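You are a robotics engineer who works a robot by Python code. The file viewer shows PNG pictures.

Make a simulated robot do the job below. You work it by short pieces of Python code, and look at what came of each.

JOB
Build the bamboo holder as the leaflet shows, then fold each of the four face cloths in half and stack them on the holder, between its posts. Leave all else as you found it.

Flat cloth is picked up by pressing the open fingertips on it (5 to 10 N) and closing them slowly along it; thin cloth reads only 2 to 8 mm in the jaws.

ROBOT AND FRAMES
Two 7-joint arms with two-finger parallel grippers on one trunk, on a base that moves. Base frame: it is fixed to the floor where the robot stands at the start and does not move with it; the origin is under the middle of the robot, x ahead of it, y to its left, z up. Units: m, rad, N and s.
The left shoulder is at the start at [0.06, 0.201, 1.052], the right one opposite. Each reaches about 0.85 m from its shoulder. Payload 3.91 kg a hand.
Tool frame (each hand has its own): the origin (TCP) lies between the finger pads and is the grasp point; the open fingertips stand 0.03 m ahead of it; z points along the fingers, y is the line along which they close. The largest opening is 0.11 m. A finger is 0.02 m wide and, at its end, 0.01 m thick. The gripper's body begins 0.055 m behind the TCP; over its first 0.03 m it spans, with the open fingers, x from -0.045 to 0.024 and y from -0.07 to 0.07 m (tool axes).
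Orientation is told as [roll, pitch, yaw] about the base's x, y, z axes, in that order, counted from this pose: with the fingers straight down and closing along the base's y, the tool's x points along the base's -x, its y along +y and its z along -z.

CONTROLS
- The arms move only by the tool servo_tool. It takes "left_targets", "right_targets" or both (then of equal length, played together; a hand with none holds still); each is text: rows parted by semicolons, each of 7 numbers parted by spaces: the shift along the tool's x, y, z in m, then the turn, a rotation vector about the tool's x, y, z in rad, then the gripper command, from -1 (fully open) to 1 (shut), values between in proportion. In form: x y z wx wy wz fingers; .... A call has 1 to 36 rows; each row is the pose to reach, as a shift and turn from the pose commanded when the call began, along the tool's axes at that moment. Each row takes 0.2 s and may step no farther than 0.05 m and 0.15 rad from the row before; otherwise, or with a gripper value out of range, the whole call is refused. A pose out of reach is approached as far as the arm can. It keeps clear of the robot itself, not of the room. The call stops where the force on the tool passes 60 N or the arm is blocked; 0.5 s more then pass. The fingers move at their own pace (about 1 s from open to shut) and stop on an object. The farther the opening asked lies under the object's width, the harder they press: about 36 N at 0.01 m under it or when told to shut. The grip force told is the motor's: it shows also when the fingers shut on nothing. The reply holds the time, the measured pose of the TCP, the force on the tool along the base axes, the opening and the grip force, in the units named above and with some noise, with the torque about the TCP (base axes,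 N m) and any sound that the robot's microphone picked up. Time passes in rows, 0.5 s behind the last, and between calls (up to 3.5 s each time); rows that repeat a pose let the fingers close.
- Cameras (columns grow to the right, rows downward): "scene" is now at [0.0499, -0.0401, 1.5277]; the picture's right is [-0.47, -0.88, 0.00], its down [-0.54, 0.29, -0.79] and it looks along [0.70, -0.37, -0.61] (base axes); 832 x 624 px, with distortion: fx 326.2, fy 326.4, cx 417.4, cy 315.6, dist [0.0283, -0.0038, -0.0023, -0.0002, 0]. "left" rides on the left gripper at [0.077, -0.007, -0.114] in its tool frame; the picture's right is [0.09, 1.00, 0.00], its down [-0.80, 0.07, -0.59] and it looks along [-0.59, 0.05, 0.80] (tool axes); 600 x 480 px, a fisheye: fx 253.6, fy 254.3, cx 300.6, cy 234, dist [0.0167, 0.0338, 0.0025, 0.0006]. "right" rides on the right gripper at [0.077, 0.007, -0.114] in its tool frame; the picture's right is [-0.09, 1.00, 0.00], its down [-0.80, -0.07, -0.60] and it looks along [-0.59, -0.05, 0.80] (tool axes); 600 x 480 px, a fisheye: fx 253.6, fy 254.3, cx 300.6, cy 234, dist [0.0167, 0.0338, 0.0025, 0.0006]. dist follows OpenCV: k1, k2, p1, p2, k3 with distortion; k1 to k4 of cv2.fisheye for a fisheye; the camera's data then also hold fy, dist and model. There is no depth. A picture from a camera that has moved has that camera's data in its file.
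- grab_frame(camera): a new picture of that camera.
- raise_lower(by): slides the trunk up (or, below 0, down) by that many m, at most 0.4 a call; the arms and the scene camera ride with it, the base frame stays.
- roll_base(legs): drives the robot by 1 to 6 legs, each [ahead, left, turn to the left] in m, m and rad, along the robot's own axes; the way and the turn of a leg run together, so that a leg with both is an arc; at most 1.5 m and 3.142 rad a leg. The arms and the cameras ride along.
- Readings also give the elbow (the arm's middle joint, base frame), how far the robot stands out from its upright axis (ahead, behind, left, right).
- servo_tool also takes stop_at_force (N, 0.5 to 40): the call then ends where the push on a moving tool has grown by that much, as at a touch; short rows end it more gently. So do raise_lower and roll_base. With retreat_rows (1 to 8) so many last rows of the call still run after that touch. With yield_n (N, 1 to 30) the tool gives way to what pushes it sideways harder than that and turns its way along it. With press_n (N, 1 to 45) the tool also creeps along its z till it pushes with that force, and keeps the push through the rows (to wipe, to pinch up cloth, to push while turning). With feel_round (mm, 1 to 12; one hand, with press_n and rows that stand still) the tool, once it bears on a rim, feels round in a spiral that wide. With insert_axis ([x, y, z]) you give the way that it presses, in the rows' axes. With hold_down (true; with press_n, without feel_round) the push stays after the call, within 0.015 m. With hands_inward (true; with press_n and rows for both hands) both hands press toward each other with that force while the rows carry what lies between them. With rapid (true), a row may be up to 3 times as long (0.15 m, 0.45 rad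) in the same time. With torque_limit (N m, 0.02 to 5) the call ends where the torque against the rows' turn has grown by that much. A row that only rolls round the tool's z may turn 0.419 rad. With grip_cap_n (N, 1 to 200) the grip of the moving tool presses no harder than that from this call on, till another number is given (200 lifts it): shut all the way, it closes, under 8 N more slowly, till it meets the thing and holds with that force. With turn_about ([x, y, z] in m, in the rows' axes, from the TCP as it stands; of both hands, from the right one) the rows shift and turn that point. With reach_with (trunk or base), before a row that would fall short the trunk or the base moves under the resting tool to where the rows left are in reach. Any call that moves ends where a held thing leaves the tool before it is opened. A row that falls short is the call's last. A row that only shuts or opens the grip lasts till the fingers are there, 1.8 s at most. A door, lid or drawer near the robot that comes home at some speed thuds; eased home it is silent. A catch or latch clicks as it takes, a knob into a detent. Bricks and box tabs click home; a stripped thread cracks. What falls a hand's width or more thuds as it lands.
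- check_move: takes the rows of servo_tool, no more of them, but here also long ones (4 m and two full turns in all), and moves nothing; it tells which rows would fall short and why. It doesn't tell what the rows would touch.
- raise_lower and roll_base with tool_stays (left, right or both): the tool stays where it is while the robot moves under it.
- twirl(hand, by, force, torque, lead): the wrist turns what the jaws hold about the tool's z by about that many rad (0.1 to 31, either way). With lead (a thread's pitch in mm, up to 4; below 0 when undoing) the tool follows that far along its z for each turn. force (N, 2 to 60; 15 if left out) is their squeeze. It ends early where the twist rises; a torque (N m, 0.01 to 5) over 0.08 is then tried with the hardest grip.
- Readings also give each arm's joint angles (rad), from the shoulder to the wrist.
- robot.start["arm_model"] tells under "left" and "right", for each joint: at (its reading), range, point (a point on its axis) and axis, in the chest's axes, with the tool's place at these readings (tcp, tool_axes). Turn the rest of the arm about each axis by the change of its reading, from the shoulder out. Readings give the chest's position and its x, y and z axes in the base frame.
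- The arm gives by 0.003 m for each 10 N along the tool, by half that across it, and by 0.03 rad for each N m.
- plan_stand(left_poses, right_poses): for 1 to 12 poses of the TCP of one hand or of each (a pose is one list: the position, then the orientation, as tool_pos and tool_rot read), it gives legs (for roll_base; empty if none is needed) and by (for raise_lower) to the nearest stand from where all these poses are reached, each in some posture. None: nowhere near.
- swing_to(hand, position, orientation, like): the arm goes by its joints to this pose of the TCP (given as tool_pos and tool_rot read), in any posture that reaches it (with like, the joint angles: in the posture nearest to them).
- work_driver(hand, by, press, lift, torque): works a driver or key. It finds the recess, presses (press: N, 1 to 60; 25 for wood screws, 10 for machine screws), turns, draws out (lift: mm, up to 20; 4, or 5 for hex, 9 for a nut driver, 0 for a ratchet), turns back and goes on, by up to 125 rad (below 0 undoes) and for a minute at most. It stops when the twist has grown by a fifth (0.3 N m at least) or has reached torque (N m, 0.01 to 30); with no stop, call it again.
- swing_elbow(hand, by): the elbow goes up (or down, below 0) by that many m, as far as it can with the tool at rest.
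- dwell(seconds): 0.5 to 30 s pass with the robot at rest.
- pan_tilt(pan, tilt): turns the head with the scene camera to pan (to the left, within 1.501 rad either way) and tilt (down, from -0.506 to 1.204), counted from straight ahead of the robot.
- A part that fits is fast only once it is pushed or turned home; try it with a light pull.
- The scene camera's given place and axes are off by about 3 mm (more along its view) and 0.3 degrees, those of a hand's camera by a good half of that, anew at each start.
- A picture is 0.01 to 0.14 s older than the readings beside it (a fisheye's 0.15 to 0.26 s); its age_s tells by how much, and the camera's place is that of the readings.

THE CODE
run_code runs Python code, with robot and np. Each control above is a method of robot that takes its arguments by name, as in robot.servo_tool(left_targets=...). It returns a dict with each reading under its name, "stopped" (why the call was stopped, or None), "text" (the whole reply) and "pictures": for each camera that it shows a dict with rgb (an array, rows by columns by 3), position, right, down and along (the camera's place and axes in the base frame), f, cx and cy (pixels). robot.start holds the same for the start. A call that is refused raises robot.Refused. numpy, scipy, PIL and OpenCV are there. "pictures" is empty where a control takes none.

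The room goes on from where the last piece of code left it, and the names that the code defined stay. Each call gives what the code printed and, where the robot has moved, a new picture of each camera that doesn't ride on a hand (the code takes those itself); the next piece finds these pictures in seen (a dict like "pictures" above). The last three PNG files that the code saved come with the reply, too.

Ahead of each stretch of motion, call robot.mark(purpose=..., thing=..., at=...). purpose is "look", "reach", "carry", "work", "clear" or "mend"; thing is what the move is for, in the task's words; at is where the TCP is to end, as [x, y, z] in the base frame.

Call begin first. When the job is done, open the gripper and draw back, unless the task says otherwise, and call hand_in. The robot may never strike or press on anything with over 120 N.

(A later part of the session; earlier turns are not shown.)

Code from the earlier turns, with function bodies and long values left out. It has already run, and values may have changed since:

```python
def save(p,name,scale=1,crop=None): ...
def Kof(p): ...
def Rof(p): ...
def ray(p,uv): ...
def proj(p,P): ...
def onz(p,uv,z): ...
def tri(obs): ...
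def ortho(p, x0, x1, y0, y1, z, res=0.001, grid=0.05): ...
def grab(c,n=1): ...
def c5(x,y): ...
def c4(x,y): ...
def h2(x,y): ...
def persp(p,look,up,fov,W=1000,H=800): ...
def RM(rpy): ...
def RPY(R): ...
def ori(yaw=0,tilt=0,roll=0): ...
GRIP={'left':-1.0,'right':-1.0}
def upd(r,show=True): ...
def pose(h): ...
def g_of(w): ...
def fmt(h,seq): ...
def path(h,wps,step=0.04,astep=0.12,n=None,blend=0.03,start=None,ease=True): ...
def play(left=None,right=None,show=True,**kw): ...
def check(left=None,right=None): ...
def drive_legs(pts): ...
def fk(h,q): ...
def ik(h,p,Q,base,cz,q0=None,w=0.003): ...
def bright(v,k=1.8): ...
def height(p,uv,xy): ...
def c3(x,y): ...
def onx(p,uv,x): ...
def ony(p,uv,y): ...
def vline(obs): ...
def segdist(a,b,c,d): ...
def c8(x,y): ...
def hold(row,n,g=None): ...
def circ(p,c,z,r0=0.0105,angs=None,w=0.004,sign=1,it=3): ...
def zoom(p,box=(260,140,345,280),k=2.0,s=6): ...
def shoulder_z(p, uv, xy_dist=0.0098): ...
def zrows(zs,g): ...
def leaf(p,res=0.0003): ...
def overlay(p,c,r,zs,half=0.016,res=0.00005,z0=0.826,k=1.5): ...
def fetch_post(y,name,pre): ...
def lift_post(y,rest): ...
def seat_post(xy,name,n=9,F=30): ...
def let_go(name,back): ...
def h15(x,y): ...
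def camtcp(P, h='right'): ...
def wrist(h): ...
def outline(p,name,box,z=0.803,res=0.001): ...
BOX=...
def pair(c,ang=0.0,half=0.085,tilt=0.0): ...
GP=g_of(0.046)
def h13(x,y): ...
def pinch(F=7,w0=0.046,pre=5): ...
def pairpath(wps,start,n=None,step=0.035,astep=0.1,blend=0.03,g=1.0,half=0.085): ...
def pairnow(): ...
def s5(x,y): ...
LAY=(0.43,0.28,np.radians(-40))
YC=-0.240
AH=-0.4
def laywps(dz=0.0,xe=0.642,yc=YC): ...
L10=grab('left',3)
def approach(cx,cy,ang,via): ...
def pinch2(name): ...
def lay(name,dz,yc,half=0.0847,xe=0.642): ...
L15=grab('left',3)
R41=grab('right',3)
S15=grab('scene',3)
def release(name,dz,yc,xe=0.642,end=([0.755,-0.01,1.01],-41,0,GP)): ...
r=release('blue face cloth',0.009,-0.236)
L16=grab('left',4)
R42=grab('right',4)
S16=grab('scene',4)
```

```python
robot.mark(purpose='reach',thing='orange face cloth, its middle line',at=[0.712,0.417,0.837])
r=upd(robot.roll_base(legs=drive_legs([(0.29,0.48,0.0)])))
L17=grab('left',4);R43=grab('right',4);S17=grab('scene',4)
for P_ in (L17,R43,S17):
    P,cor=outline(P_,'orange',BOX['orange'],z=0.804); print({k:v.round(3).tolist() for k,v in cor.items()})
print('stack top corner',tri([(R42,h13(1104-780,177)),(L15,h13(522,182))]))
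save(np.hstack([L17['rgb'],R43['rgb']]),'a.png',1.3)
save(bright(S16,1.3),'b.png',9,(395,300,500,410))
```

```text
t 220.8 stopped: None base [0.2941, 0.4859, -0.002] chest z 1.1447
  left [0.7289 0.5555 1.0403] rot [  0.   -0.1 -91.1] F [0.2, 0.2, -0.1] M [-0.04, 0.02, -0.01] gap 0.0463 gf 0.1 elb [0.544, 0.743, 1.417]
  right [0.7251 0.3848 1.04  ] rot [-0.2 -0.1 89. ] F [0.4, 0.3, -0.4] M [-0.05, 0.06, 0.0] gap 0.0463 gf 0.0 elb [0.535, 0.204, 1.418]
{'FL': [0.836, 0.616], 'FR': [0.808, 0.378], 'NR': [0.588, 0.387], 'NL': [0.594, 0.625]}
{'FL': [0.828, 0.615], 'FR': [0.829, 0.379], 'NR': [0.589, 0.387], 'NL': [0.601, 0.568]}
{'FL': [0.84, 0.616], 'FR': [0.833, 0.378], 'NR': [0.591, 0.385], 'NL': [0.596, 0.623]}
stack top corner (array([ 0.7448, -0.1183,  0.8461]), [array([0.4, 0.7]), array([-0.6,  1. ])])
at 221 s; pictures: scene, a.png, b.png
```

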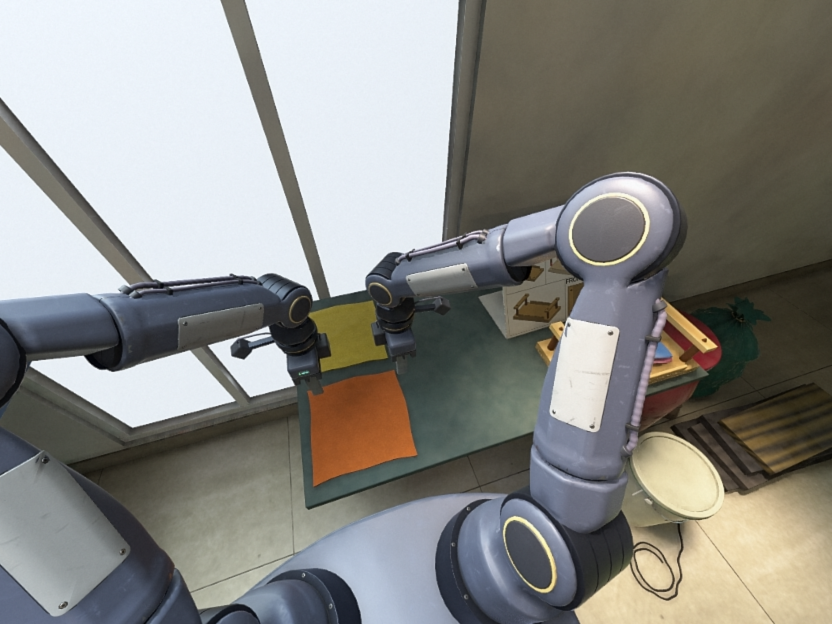

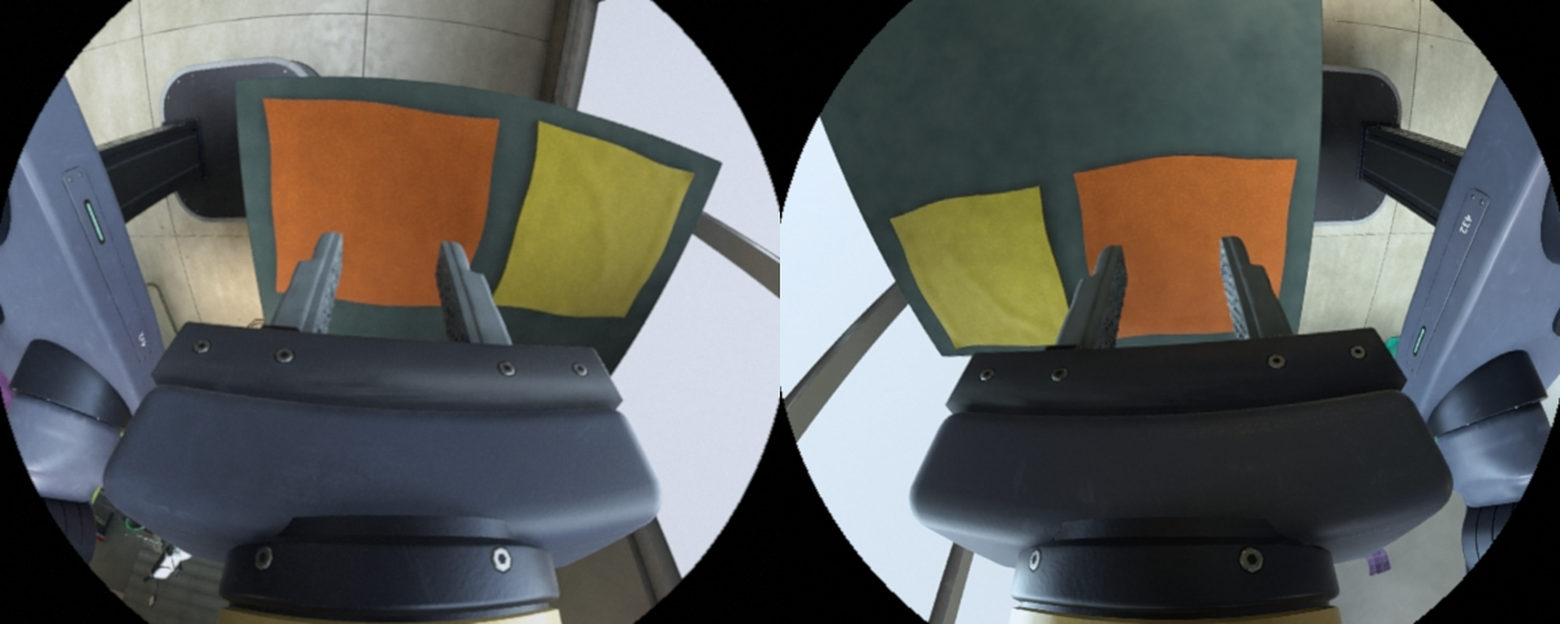

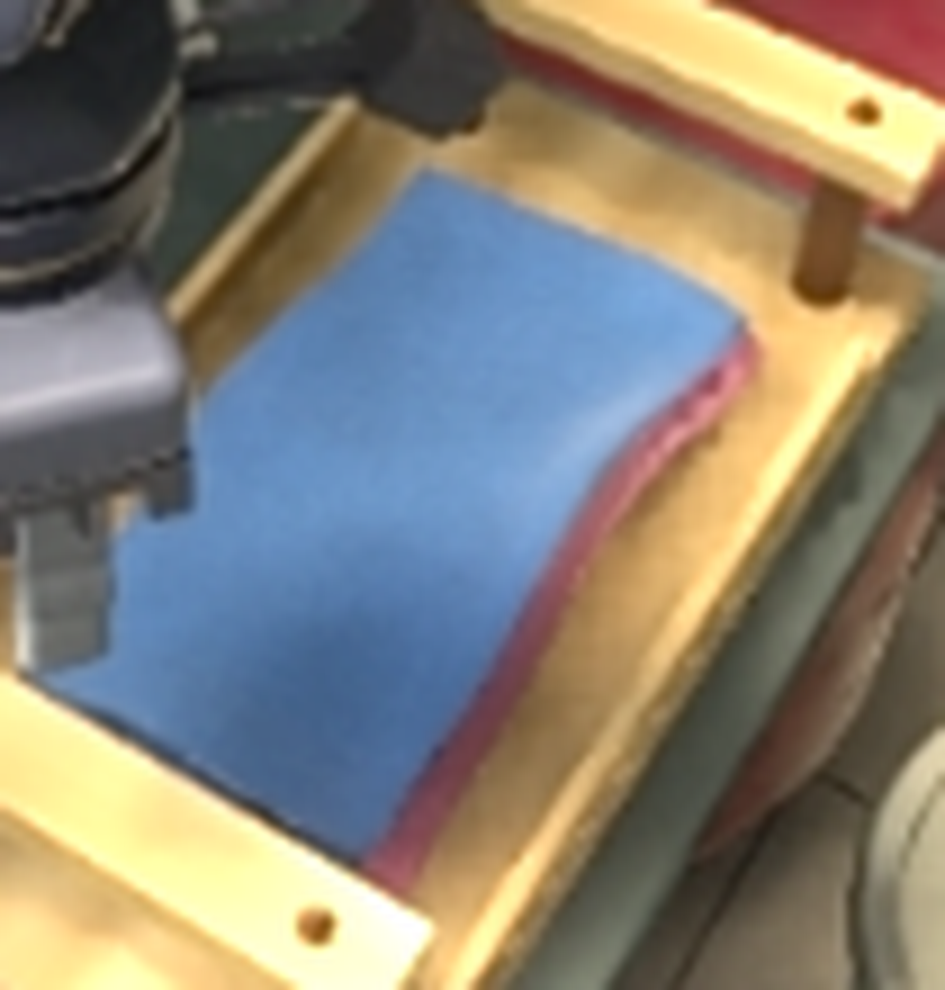

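```python
def pinch3(name):
    robot.mark(purpose='work',thing=name+', pinched on its middle line',at=(pose('right')[0]-[0,0,0.003]).tolist())
    gs=[GP]*4+[g_of(0.036),g_of(0.026),g_of(0.017),1.0]
    t='; '.join('0 0 0 0 0 0 %.3f'%g for g in gs)
    r=upd(robot.servo_tool(left_targets=t,right_targets=t,press_n=7,grip_cap_n=200)); GRIP['left']=GRIP['right']=1.0
    if r['stopped'] and 'left the tool' in r['stopped']:
        w=min(r['left_finger_gap'],r['right_finger_gap'])
        gs=([g_of(w)]*3+([g_of((w+0.01)/2)] if w>0.02 else []) if w>0.012 else [])+[1.0,1.0]
        t='; '.join('0 0 0 0 0 0 %.3f'%g for g in gs)
        r=upd(robot.servo_tool(left_targets=t,right_targets=t,press_n=7))
    if min(r['left_grip_force'],r['right_grip_force'])<15:
        t=zrows([-0.001,-0.002,-0.002],1)
        r=upd(robot.servo_tool(left_targets=t,right_targets=t,grip_cap_n=30))
    return r
r=approach(0.7125,0.5015,-1.4,[([0.7125,0.5015,0.88],-1.4,0,GP)])
r=pinch3('orange face cloth')
L18=grab('left',3);R44=grab('right',3); save(np.hstack([L18['rgb'],R44['rgb']]),'a.png',1.3)
```

```text
every row is in reach
t 223.3 stopped: None base [0.2941, 0.4858, -0.002] chest z 1.1447
  left [0.7156 0.5866 0.8362] rot [ -0.1  -0.1 -91.5] F [0.0, 0.2, 0.3] M [-0.02, 0.01, -0.01] gap 0.0463 gf 0.0 elb [0.639, 0.7, 1.323]
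  right [0.7104 0.4162 0.8366] rot [ 0.1  0.  88.7] F [0.3, 0.3, -0.2] M [-0.05, 0.04, 0.0] gap 0.0463 gf 0.2 elb [0.641, 0.288, 1.319]
  >> left joints allow a turn about the tool's z of: [2.618, -5.236]
  >> right joints allow a turn about the tool's z of: [5.061, -2.793]
t 230.7 stopped: None base [0.2942, 0.4858, -0.002] chest z 1.1448
  left [0.7165 0.5862 0.8341] rot [  0.3  -0.3 -91.4] F [2.7, -0.8, 6.7] M [0.0, -0.03, -0.03] gap 0.0043 gf 35.6 elb [0.64, 0.699, 1.322]
  right [0.711  0.4168 0.8335] rot [ 0.3  0.1 88.7] F [-0.5, 0.4, 7.1] M [0.01, 0.12, 0.01] gap 0.0086 gf 5.3 elb [0.643, 0.289, 1.316]
  >> left joints allow a turn about the tool's z of: [2.618, -5.236]
  >> right joints allow a turn about the tool's z of: [5.061, -2.793]
t 231.8 stopped: None base [0.2942, 0.4858, -0.002] chest z 1.1447
  left [0.7165 0.5863 0.8344] rot [  0.2  -0.3 -91.4] F [2.5, -0.9, 4.6] M [0.0, -0.02, -0.02] gap 0.0043 gf 35.8 elb [0.639, 0.699, 1.323]
  right [0.7113 0.4167 0.8341] rot [-0.3 -0.1 88.8] F [2.7, 0.2, 2.8] M [-0.03, 0.0, -0.01] gap 0.0043 gf 35.8 elb [0.642, 0.291, 1.318]
  >> left joints allow a turn about the tool's z of: [2.618, -5.236]
  >> right joints allow a turn about the tool's z of: [5.061, -2.793]
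at 232 s; pictures: scene, a.png
```

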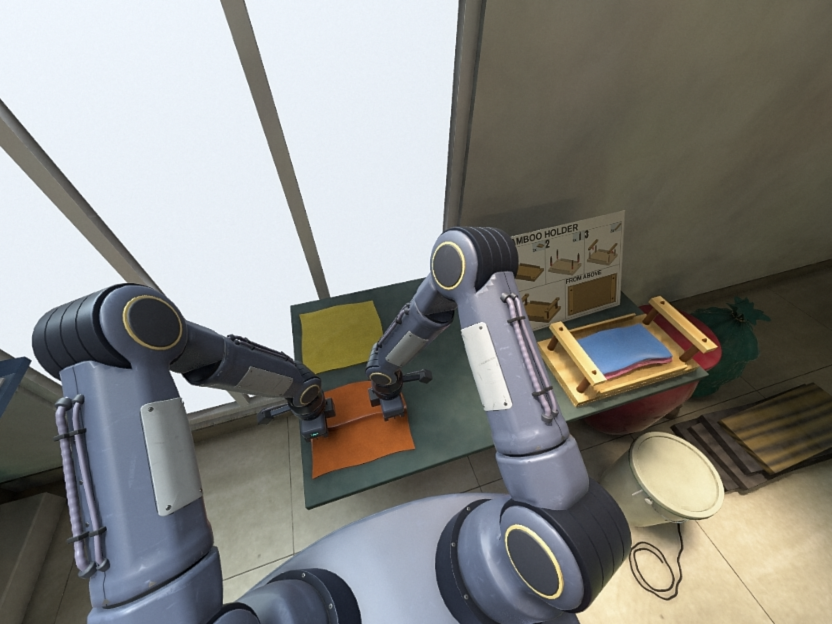

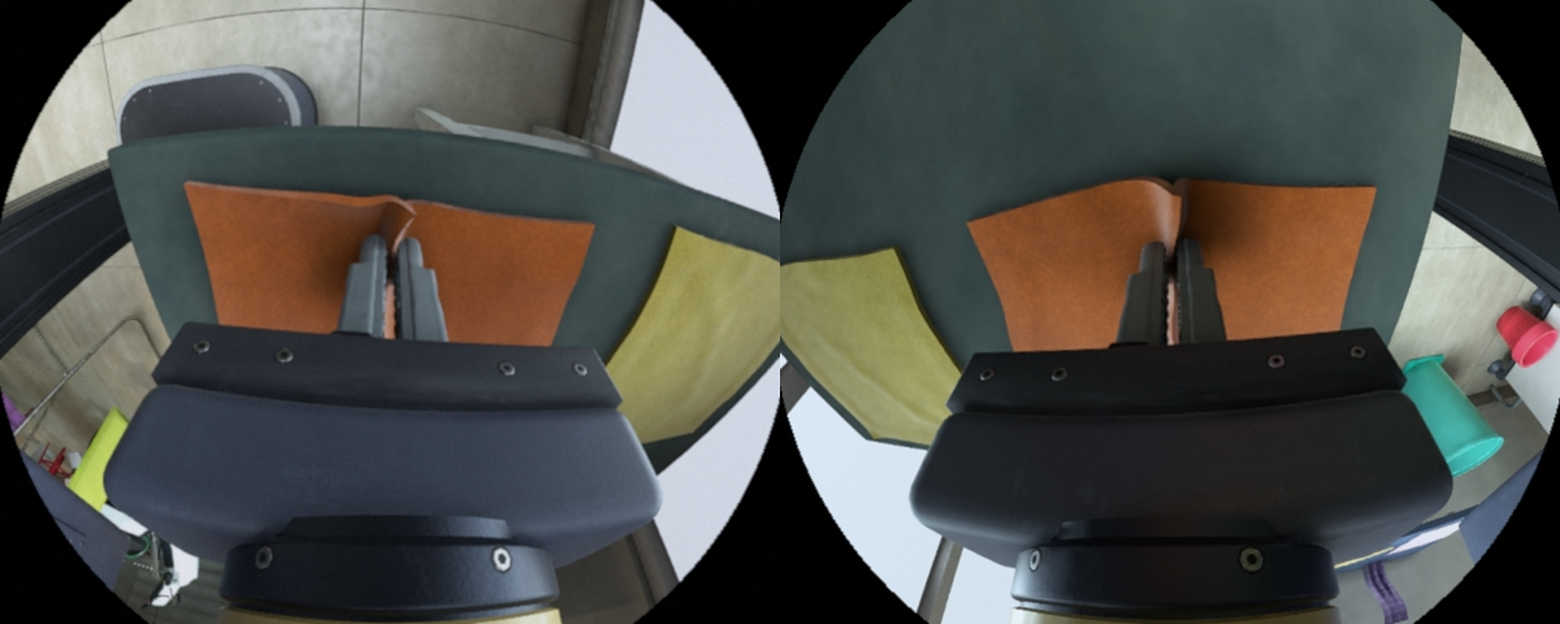

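```python
S18=grab('scene',8); save(bright(S18,1.2),'b.png',8,(560,305,700,405))
c0,an,hf=pairnow(); print(c0,an,hf)
robot.mark(purpose='work',thing='orange face cloth, folded in half by lifting its middle line',at=[0.715,0.365,1.08])
sl,sr=pairpath([([c0[0],c0[1],0.92],an,0),([0.715,0.45,1.05],an,0)],(c0,an,0),step=0.025,blend=0.015,half=0.0848)
c=check(left=sl,right=sr); assert 'every row is in reach' in c['text']
r=play(left=sl,right=sr)
L19=grab('left',3);R45=grab('right',3); save(np.hstack([L19['rgb'],R45['rgb']]),'a.png',1.3)
```

```text
[0.714  0.5015 0.8043] -1.7364034787906397 0.08473454210797579
every row is in reach
t 235.2 stopped: None base [0.2941, 0.4858, -0.002] chest z 1.1447
  left [0.7169 0.5336 1.0779] rot [ -0.2   0.4 -92. ] F [0.1, -0.3, -0.2] M [0.0, 0.04, -0.01] gap 0.0041 gf 35.7 elb [0.529, 0.737, 1.428]
  right [0.7132 0.3653 1.0787] rot [ 0.4  0.2 88.3] F [0.3, 0.5, -0.6] M [-0.03, 0.06, -0.01] gap 0.0043 gf 35.5 elb [0.501, 0.192, 1.434]
  >> left joints allow a turn about the tool's z of: [2.618, -5.061]
  >> right joints allow a turn about the tool's z of: [5.236, -2.618]
at 235 s; pictures: scene, b.png, a.png
```

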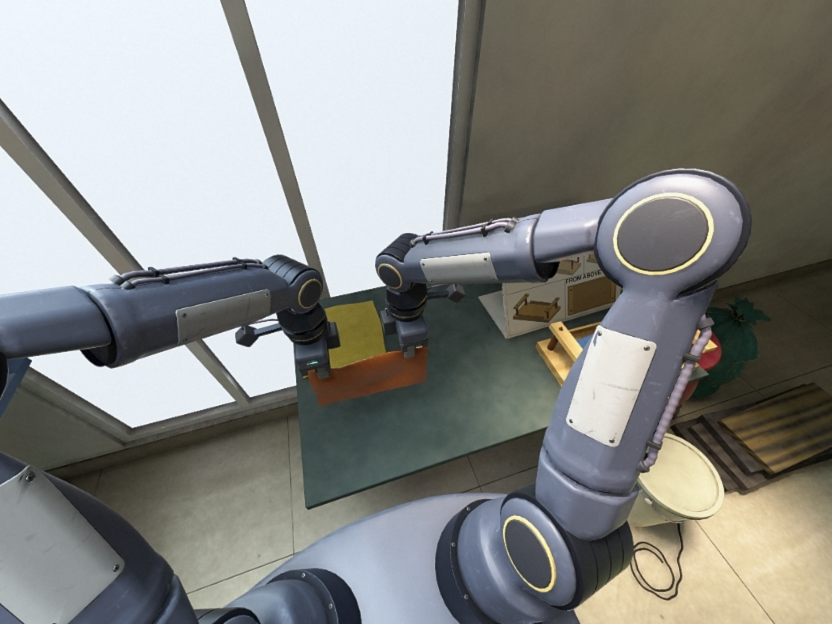

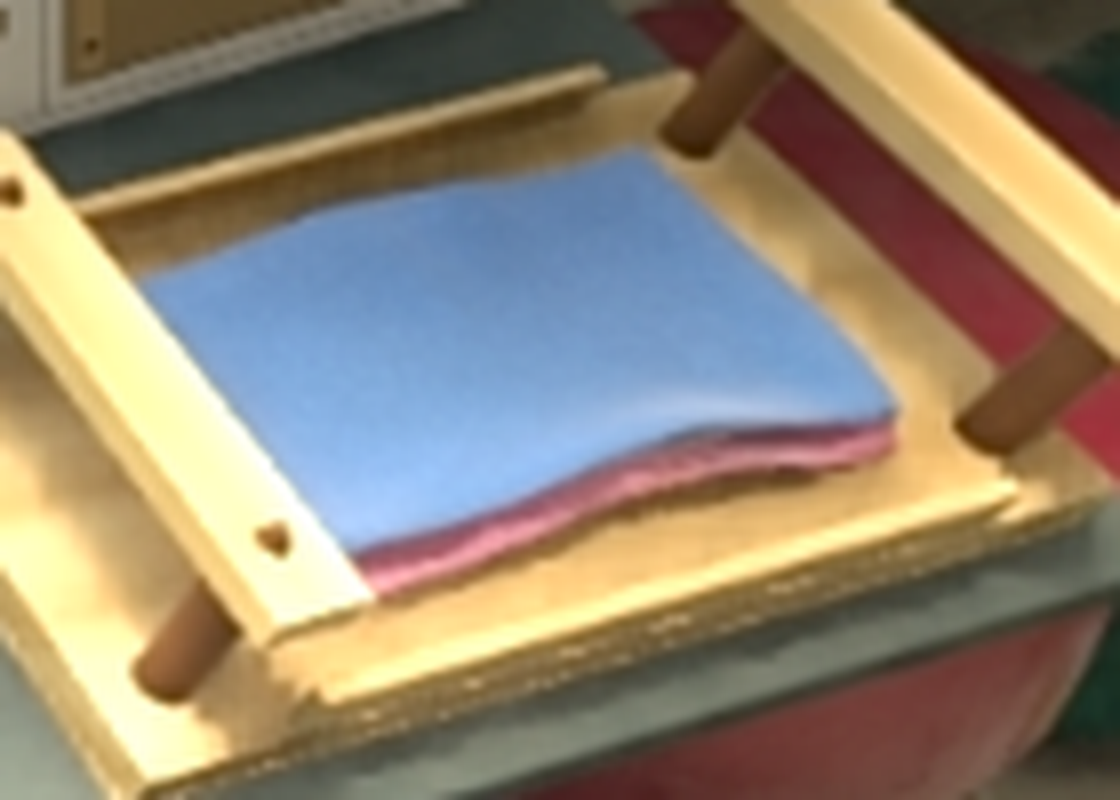

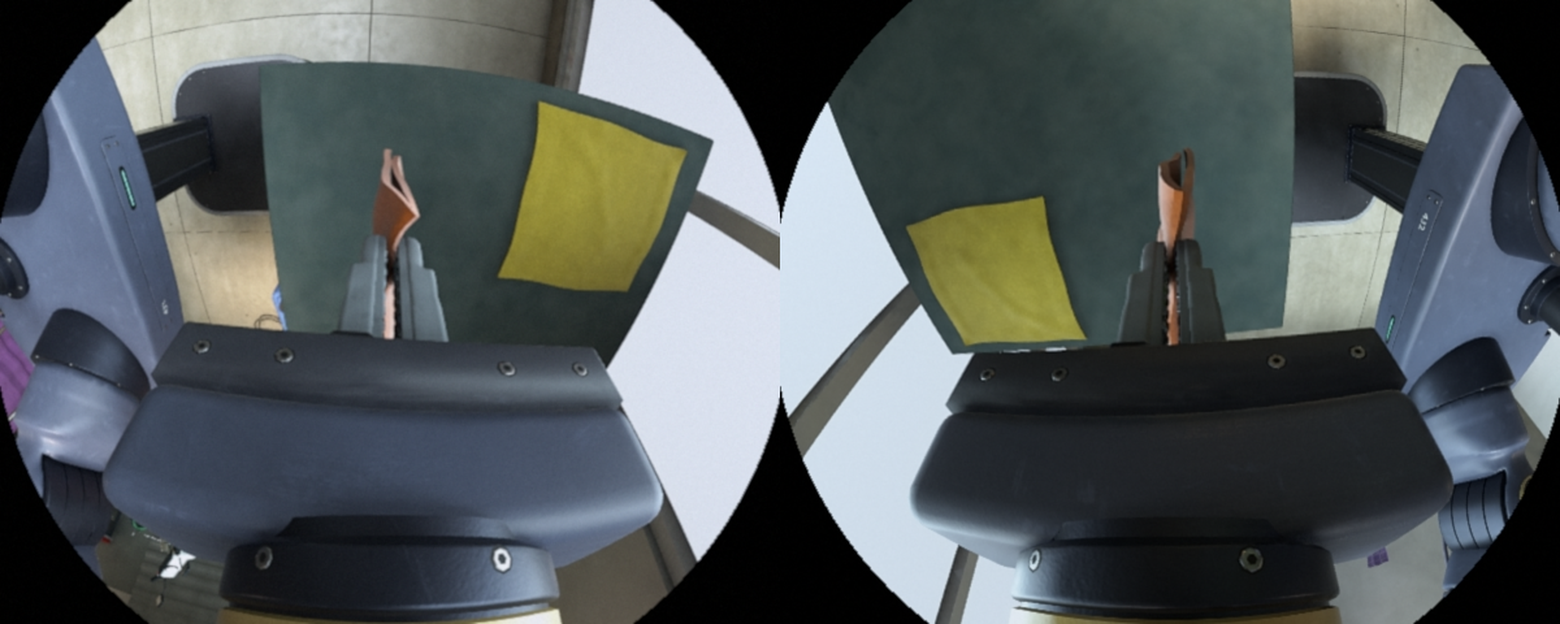

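```python
def laywps(dz=0.0,xe=0.64,yc=YC):
    z=0.839+dz
    return [([0.755,yc,0.929+max(dz-0.022,0)*0.4],AH,13),([0.712,yc,z+0.051-max(dz-0.022,0)*0.4],AH,20),([0.672,yc,z+0.029],AH,29),([xe+0.011,yc,z+0.011],AH,34),([xe,yc,z],AH,35)]
robot.mark(purpose='carry',thing='orange face cloth, to the holder',at=[0.622,-0.321,0.885])
r=upd(robot.roll_base(legs=drive_legs([(0.43,0.283,np.radians(-40))])))
assert r['stopped'] is None and min(r['left_finger_gap'],r['right_finger_gap'])>0.003
r=lay('orange face cloth',0.022,-0.236,xe=0.639)
L20=grab('left',3);R46=grab('right',3)
save(np.hstack([zoom(L20,(230,110,420,260),1.3,4),zoom(R46,(180,110,370,260),1.3,4)]),'a.png')
S19=grab('scene',3); save(bright(S19,1.3),'b.png',8,(390,280,510,390))
```

```text
t 238.0 stopped: None base [0.4316, 0.281, -0.693] chest z 1.1447
  left [0.788  0.0482 1.0777] rot [  -0.2    0.4 -131.6] F [-0.1, -0.2, -0.1] M [-0.01, 0.0, 0.08] gap 0.0041 gf 35.2 elb [0.773, 0.325, 1.428]
  right [ 0.6777 -0.078   1.0782] rot [ 0.4  0.2 48.3] F [0.8, 0.2, -0.6] M [0.0, 0.07, 0.1] gap 0.0041 gf 35.6 elb [0.404, -0.076, 1.434]
[ 0.7328 -0.0148  1.048 ] -41.19557383445504 0.0839538751839035
every row is in reach
t 244.3 stopped: None base [0.4315, 0.2811, -0.693] chest z 1.1447
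  left [ 0.6222 -0.1516  0.8858] rot [ 35.1   0.  -90.4] F [0.1, -0.3, -0.1] M [0.0, 0.06, 0.0] gap 0.0041 gf 35.4 elb [0.548, 0.085, 1.258]
  right [ 0.6209 -0.3208  0.8866] rot [-34.9   0.2  89.5] F [0.4, 0.5, -0.5] M [-0.02, 0.09, -0.03] gap 0.004 gf 36.3 elb [0.282, -0.2229, 1.256]
  >> left joints allow a turn about the tool's z of: [3.665, -2.793]
  >> right joints allow a turn about the tool's z of: [6.283, -0.873]
at 244 s; pictures: scene, a.png, b.png
```

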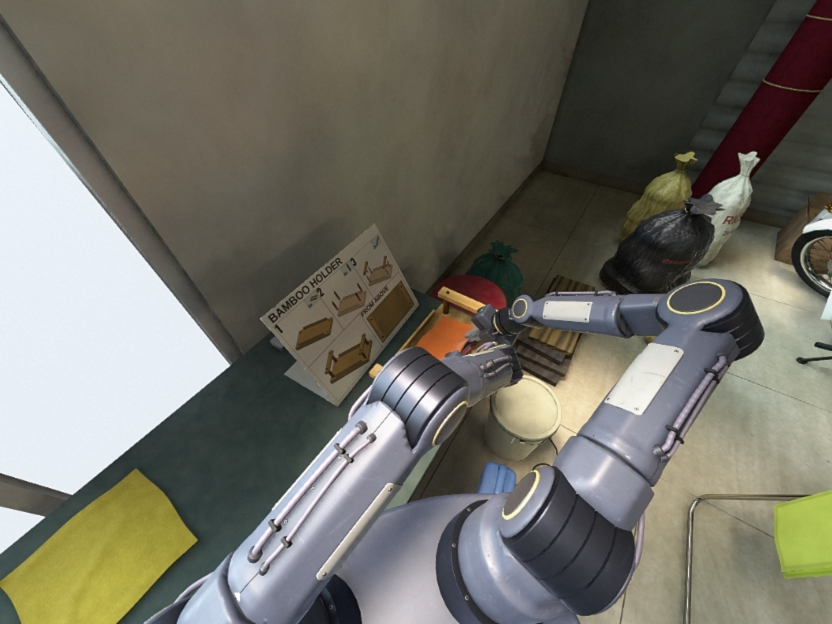

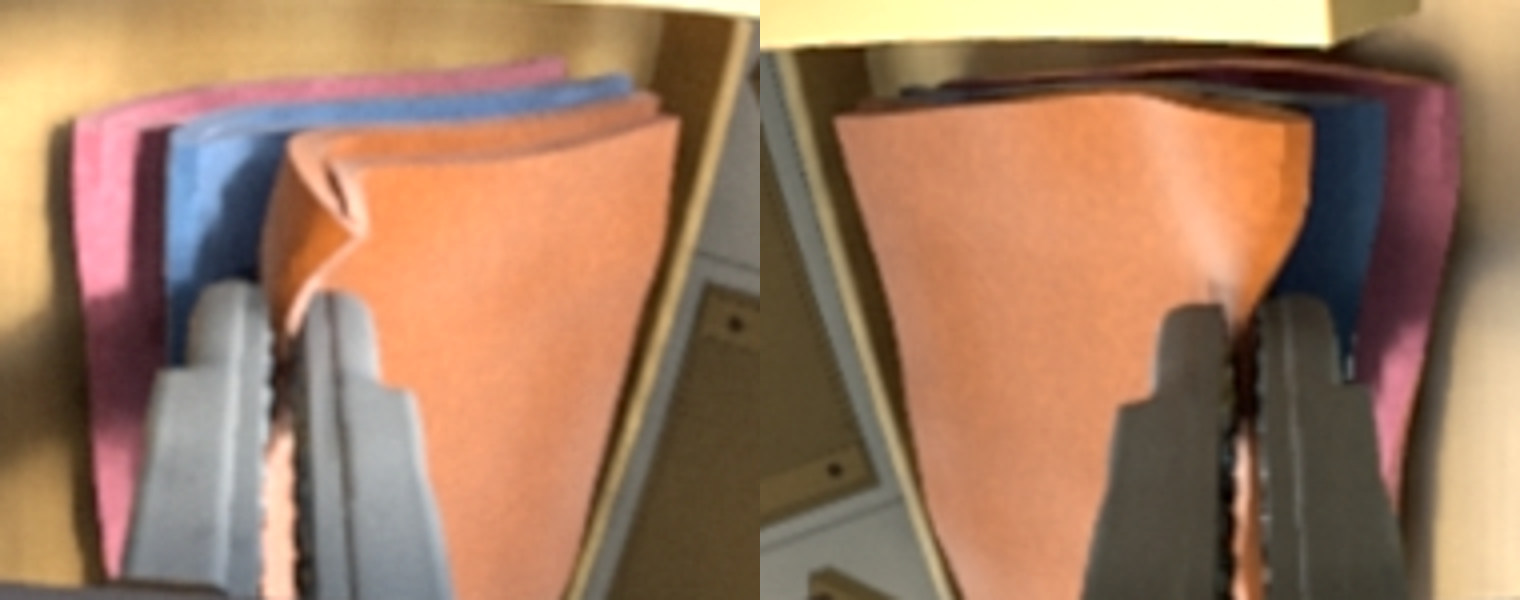

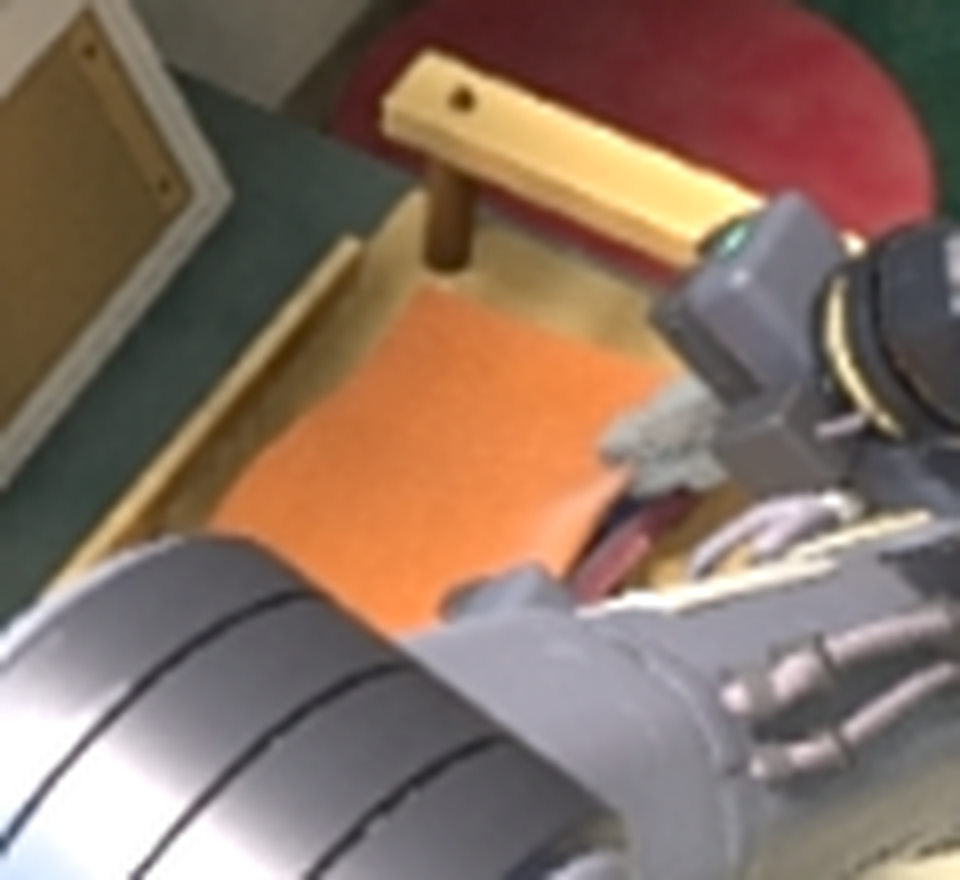

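```python
zl=lambda x,y:(230+(x+.5)/4-.5,110+(y+.5)/4-.5); zr=lambda x,y:(180+(x-760+.5)/4-.5,110+(y+.5)/4-.5)
print('pink fold',onz(L20,[zl(76,120)],0.833),onz(R46,[zr(1458,88)],0.833),'far',onz(L20,[zl(562,58)],0.829))
print('blue fold',onz(L20,[zl(168,130)],0.843),onz(R46,[zr(1385,103)],0.843),'far',onz(L20,[zl(630,76)],0.840))
print('orange far',onz(L20,[zl(680,118)],0.855),onz(R46,[zr(836,117)],0.855))
r=release('orange face cloth',0.022,-0.236,xe=0.639)
R47=grab('right',4);S20=grab('scene',6)
save(np.hstack([ortho(bright(P,1.3),0.56,0.82,-0.44,-0.03,0.855,0.0006,0.05) for P in (S20,R47)]),'a.png')
save(bright(S20,1.3),'b.png',9,(395,300,500,410))
```

```text
pink fold [[ 0.6162 -0.1171  0.833 ]] [[ 0.6137 -0.3586  0.833 ]] far [[ 0.7338 -0.113   0.829 ]]
blue fold [[ 0.627  -0.1175  0.843 ]] [[ 0.6213 -0.3577  0.843 ]] far [[ 0.7453 -0.1141  0.84  ]]
orange far [[ 0.746  -0.1191  0.855 ]] [[ 0.7508 -0.3529  0.855 ]]
every row is in reach
t 248.7 stopped: None base [0.4315, 0.2811, -0.693] chest z 1.145
  left [0.8108 0.0548 1.0394] rot [  -0.1   -0.1 -131.1] F [0.0, -0.2, -0.1] M [0.02, 0.0, -0.01] gap 0.0457 gf 0.0 elb [0.789, 0.317, 1.416]
  right [ 0.6986 -0.0736  1.0406] rot [-0.1 -0.1 49.2] F [0.4, -0.1, -0.3] M [0.01, 0.05, 0.01] gap 0.0463 gf 0.0 elb [0.435, -0.092, 1.416]
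  >> left joints allow a turn about the tool's z of: [2.443, -5.061]
  >> right joints allow a turn about the tool's z of: [5.236, -2.618]
at 249 s; pictures: scene, a.png, b.png
```

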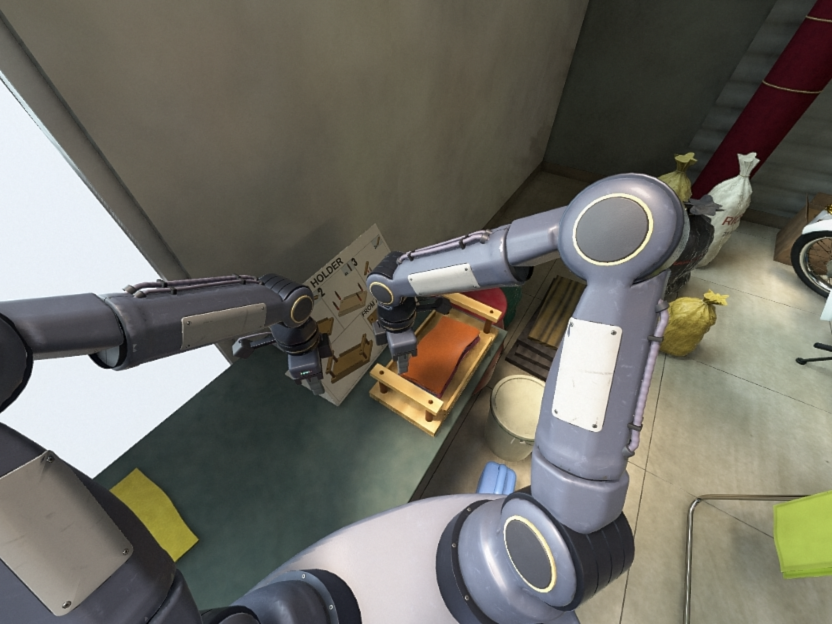

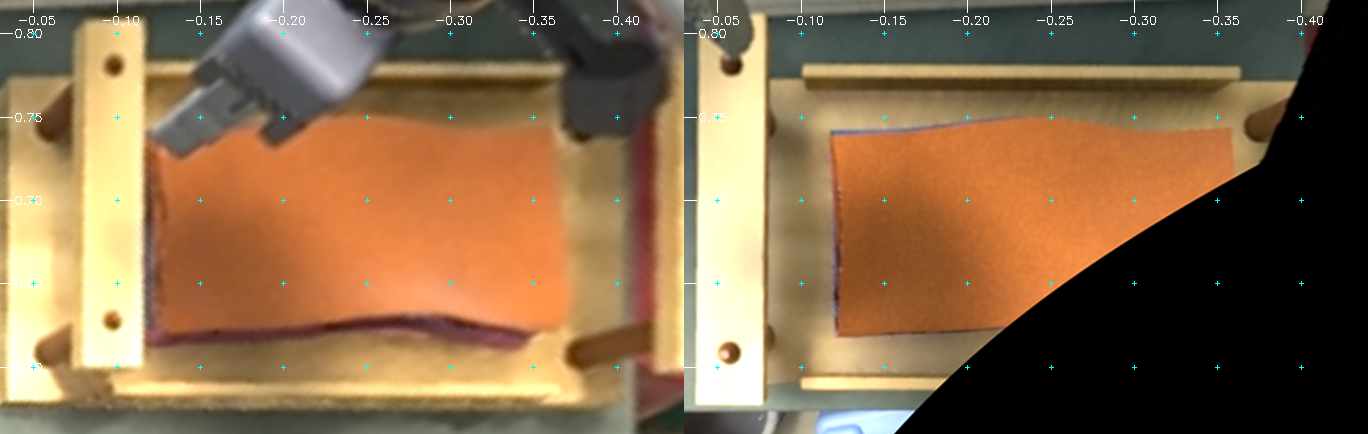

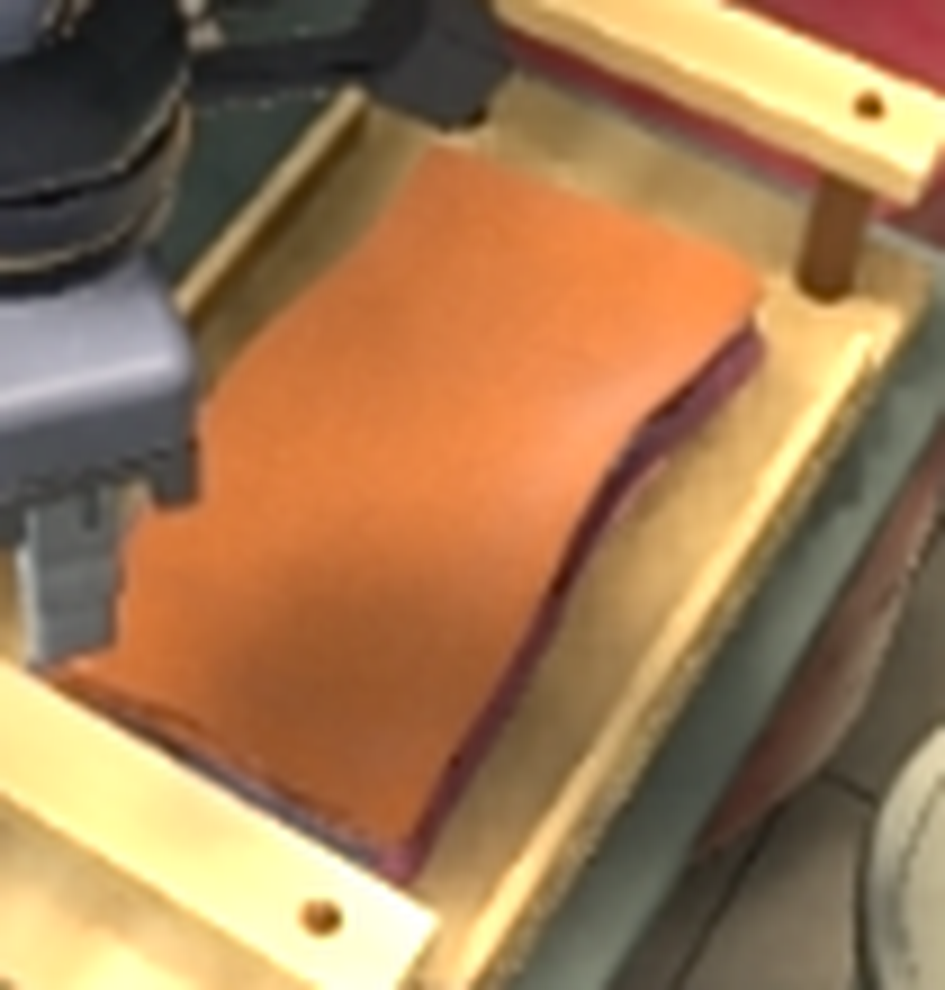

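```python
robot.mark(purpose='reach',thing='yellow face cloth, its middle line',at=[0.998,0.417,0.837])
r=upd(robot.roll_base(legs=drive_legs([(0.45,0.48,0.0)])))
L21=grab('left',4);R48=grab('right',4);S21=grab('scene',4)
for P_ in (L21,R48,S21):
    P,cor=outline(P_,'yellow',BOX['yellow'],z=0.804); print({k:v.round(3).tolist() for k,v in cor.items()})
save(np.hstack([L21['rgb'],R48['rgb']]),'a.png',1.3)
```

```text
t 251.1 stopped: None base [0.4447, 0.4811, 0.002] chest z 1.145
  left [0.8869 0.5495 1.0397] rot [ -0.1  -0.1 -91.2] F [-0.3, -0.2, -0.1] M [0.01, -0.05, -0.01] gap 0.0457 gf 0.0 elb [0.702, 0.738, 1.4161]
  right [0.8834 0.3796 1.0406] rot [ 0.  -0.1 89.1] F [0.3, -0.1, -0.4] M [-0.01, 0.03, 0.0] gap 0.0463 gf 0.0 elb [0.693, 0.197, 1.416]
{'FL': [1.123, 0.612], 'FR': [1.117, 0.378], 'NR': [0.876, 0.384], 'NL': [0.883, 0.621]}
{'FL': [1.122, 0.614], 'FR': [1.117, 0.378], 'NR': [0.878, 0.382], 'NL': [0.884, 0.619]}
{'FL': [1.128, 0.534], 'FR': [1.123, 0.409], 'NR': [0.877, 0.386], 'NL': [0.881, 0.622]}
at 251 s; pictures: scene, a.png
```

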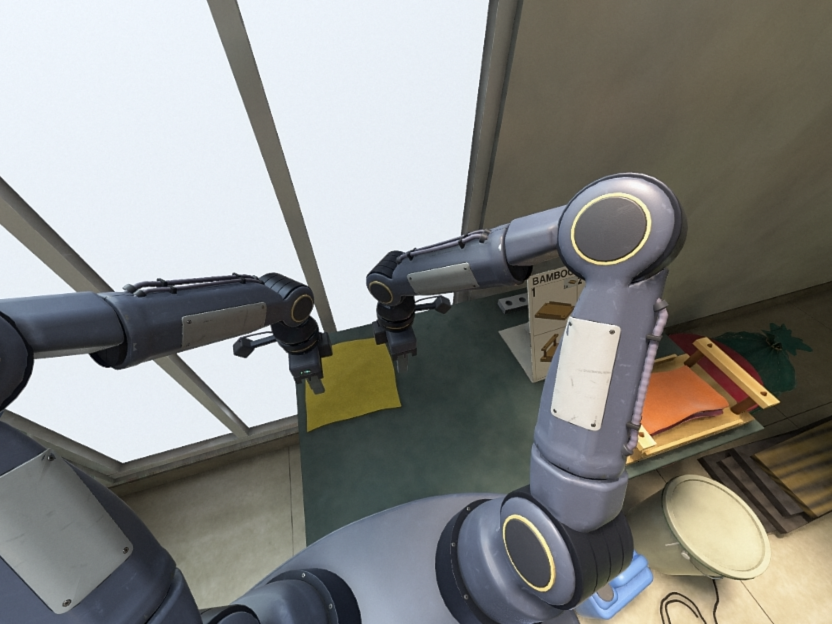

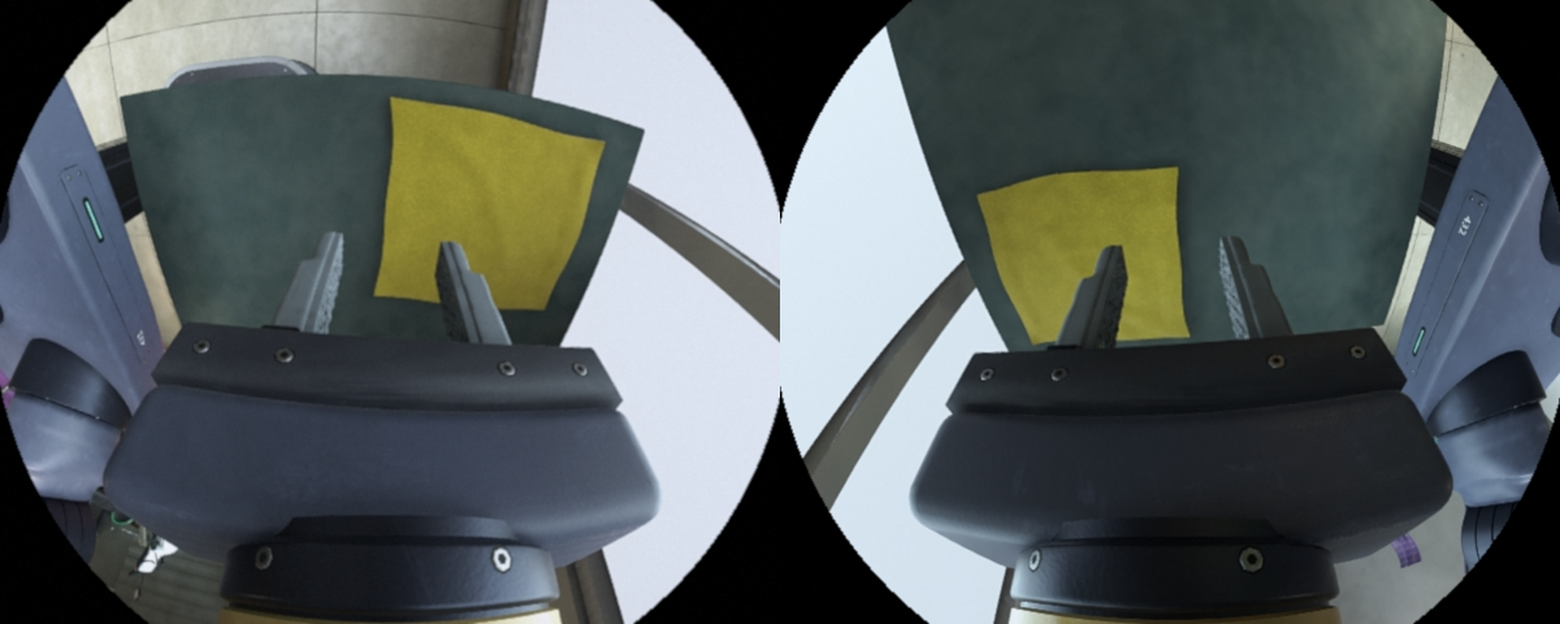

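```python
r=approach(1.0003,0.4985,-1.4,[([1.0003,0.4985,0.88],-1.4,0,GP)])
robot.mark(purpose='work',thing='yellow face cloth, pinched on its middle line',at=(pose('right')[0]-[0,0,0.003]).tolist())
gs=[GP]*4+[g_of(0.036),g_of(0.026),g_of(0.018),1.0,1.0]
t='; '.join('0 0 0 0 0 0 %.3f'%g for g in gs)
r=upd(robot.servo_tool(left_targets=t,right_targets=t,press_n=7,grip_cap_n=32)); GRIP['left']=GRIP['right']=1.0
L22=grab('left',3);R49=grab('right',3); save(np.hstack([L22['rgb'],R49['rgb']]),'a.png',1.3)
```

```text
every row is in reach
t 253.8 stopped: None base [0.4447, 0.481, 0.0] chest z 1.145
  left [1.0023 0.5841 0.8368] rot [ -0.1  -0.2 -91.2] F [0.0, -0.2, 0.0] M [0.02, -0.02, 0.0] gap 0.0457 gf 0.0 elb [0.822, 0.713, 1.266]
  right [0.998  0.4134 0.8364] rot [-0.1  0.  88.6] F [0.4, 0.1, -0.6] M [-0.02, 0.04, 0.01] gap 0.0463 gf 0.2 elb [0.826, 0.264, 1.259]
  >> left joints allow a turn about the tool's z of: [2.269, -4.887]
  >> right joints allow a turn about the tool's z of: [4.887, -2.269]
t 255.8 stopped: stopped in row 5 (right hand): the held thing left the tool; the commanded pose is now the measured one base [0.4447, 0.481, 0.0] chest z 1.1449
  left [1.0027 0.5838 0.8353] rot [  0.   -0.2 -91.6] F [0.2, 0.0, 1.8] M [-0.01, -0.01, -0.01] gap 0.0347 gf 0.6 elb [0.822, 0.713, 1.264]
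  right [0.9988 0.4141 0.8346] rot [ 0.  -0.1 88.6] F [0.5, -0.3, 1.3] M [-0.07, 0.03, 0.0] gap 0.0353 gf 1.2 elb [0.827, 0.264, 1.257]
  >> left joints allow a turn about the tool's z of: [2.269, -4.887]
  >> right joints allow a turn about the tool's z of: [4.887, -2.269]
  >> stopped in row 5 (right hand): the held thing left the tool; the commanded pose is now the measured one
at 256 s; pictures: scene, a.png
```

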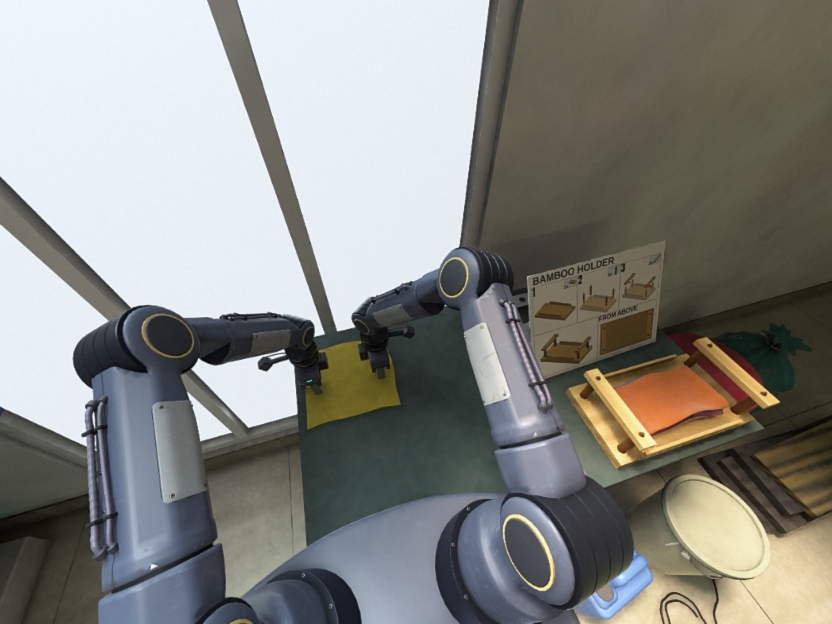

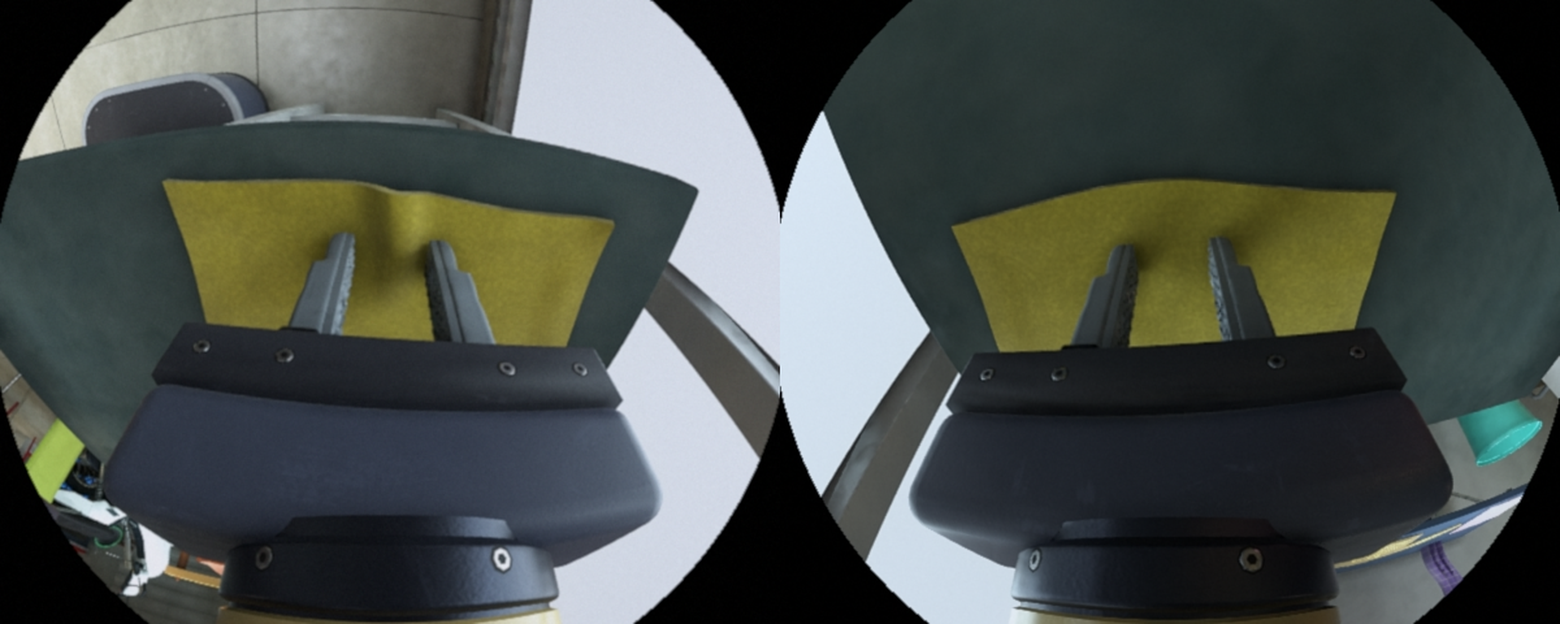

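```python
gs=[g_of(0.035)]*3+[g_of(0.026),g_of(0.018),1.0,1.0]
t='; '.join('0 0 0 0 0 0 %.3f'%g for g in gs)
r=upd(robot.servo_tool(left_targets=t,right_targets=t,press_n=7))
L22=grab('left',3);R49=grab('right',3); save(np.hstack([L22['rgb'],R49['rgb']]),'a.png',1.3)
S22=grab('scene',8); save(bright(S22,1.2),'b.png',6,(590,330,780,470))
```

```text
t 258.9 stopped: None base [0.4447, 0.481, 0.0] chest z 1.1451
  left [1.0036 0.5838 0.8341] rot [  0.2  -0.3 -91.8] F [0.9, 1.0, 9.6] M [0.03, 0.01, -0.02] gap 0.0043 gf 36.2 elb [0.823, 0.713, 1.263]
  right [0.9995 0.4146 0.8339] rot [-0.3 -0.1 88.6] F [2.1, 0.1, 5.1] M [-0.06, -0.03, 0.0] gap 0.0043 gf 35.2 elb [0.827, 0.265, 1.256]
  >> left joints allow a turn about the tool's z of: [2.269, -4.887]
  >> right joints allow a turn about the tool's z of: [4.887, -2.269]
at 259 s; pictures: scene, a.png, b.png
```

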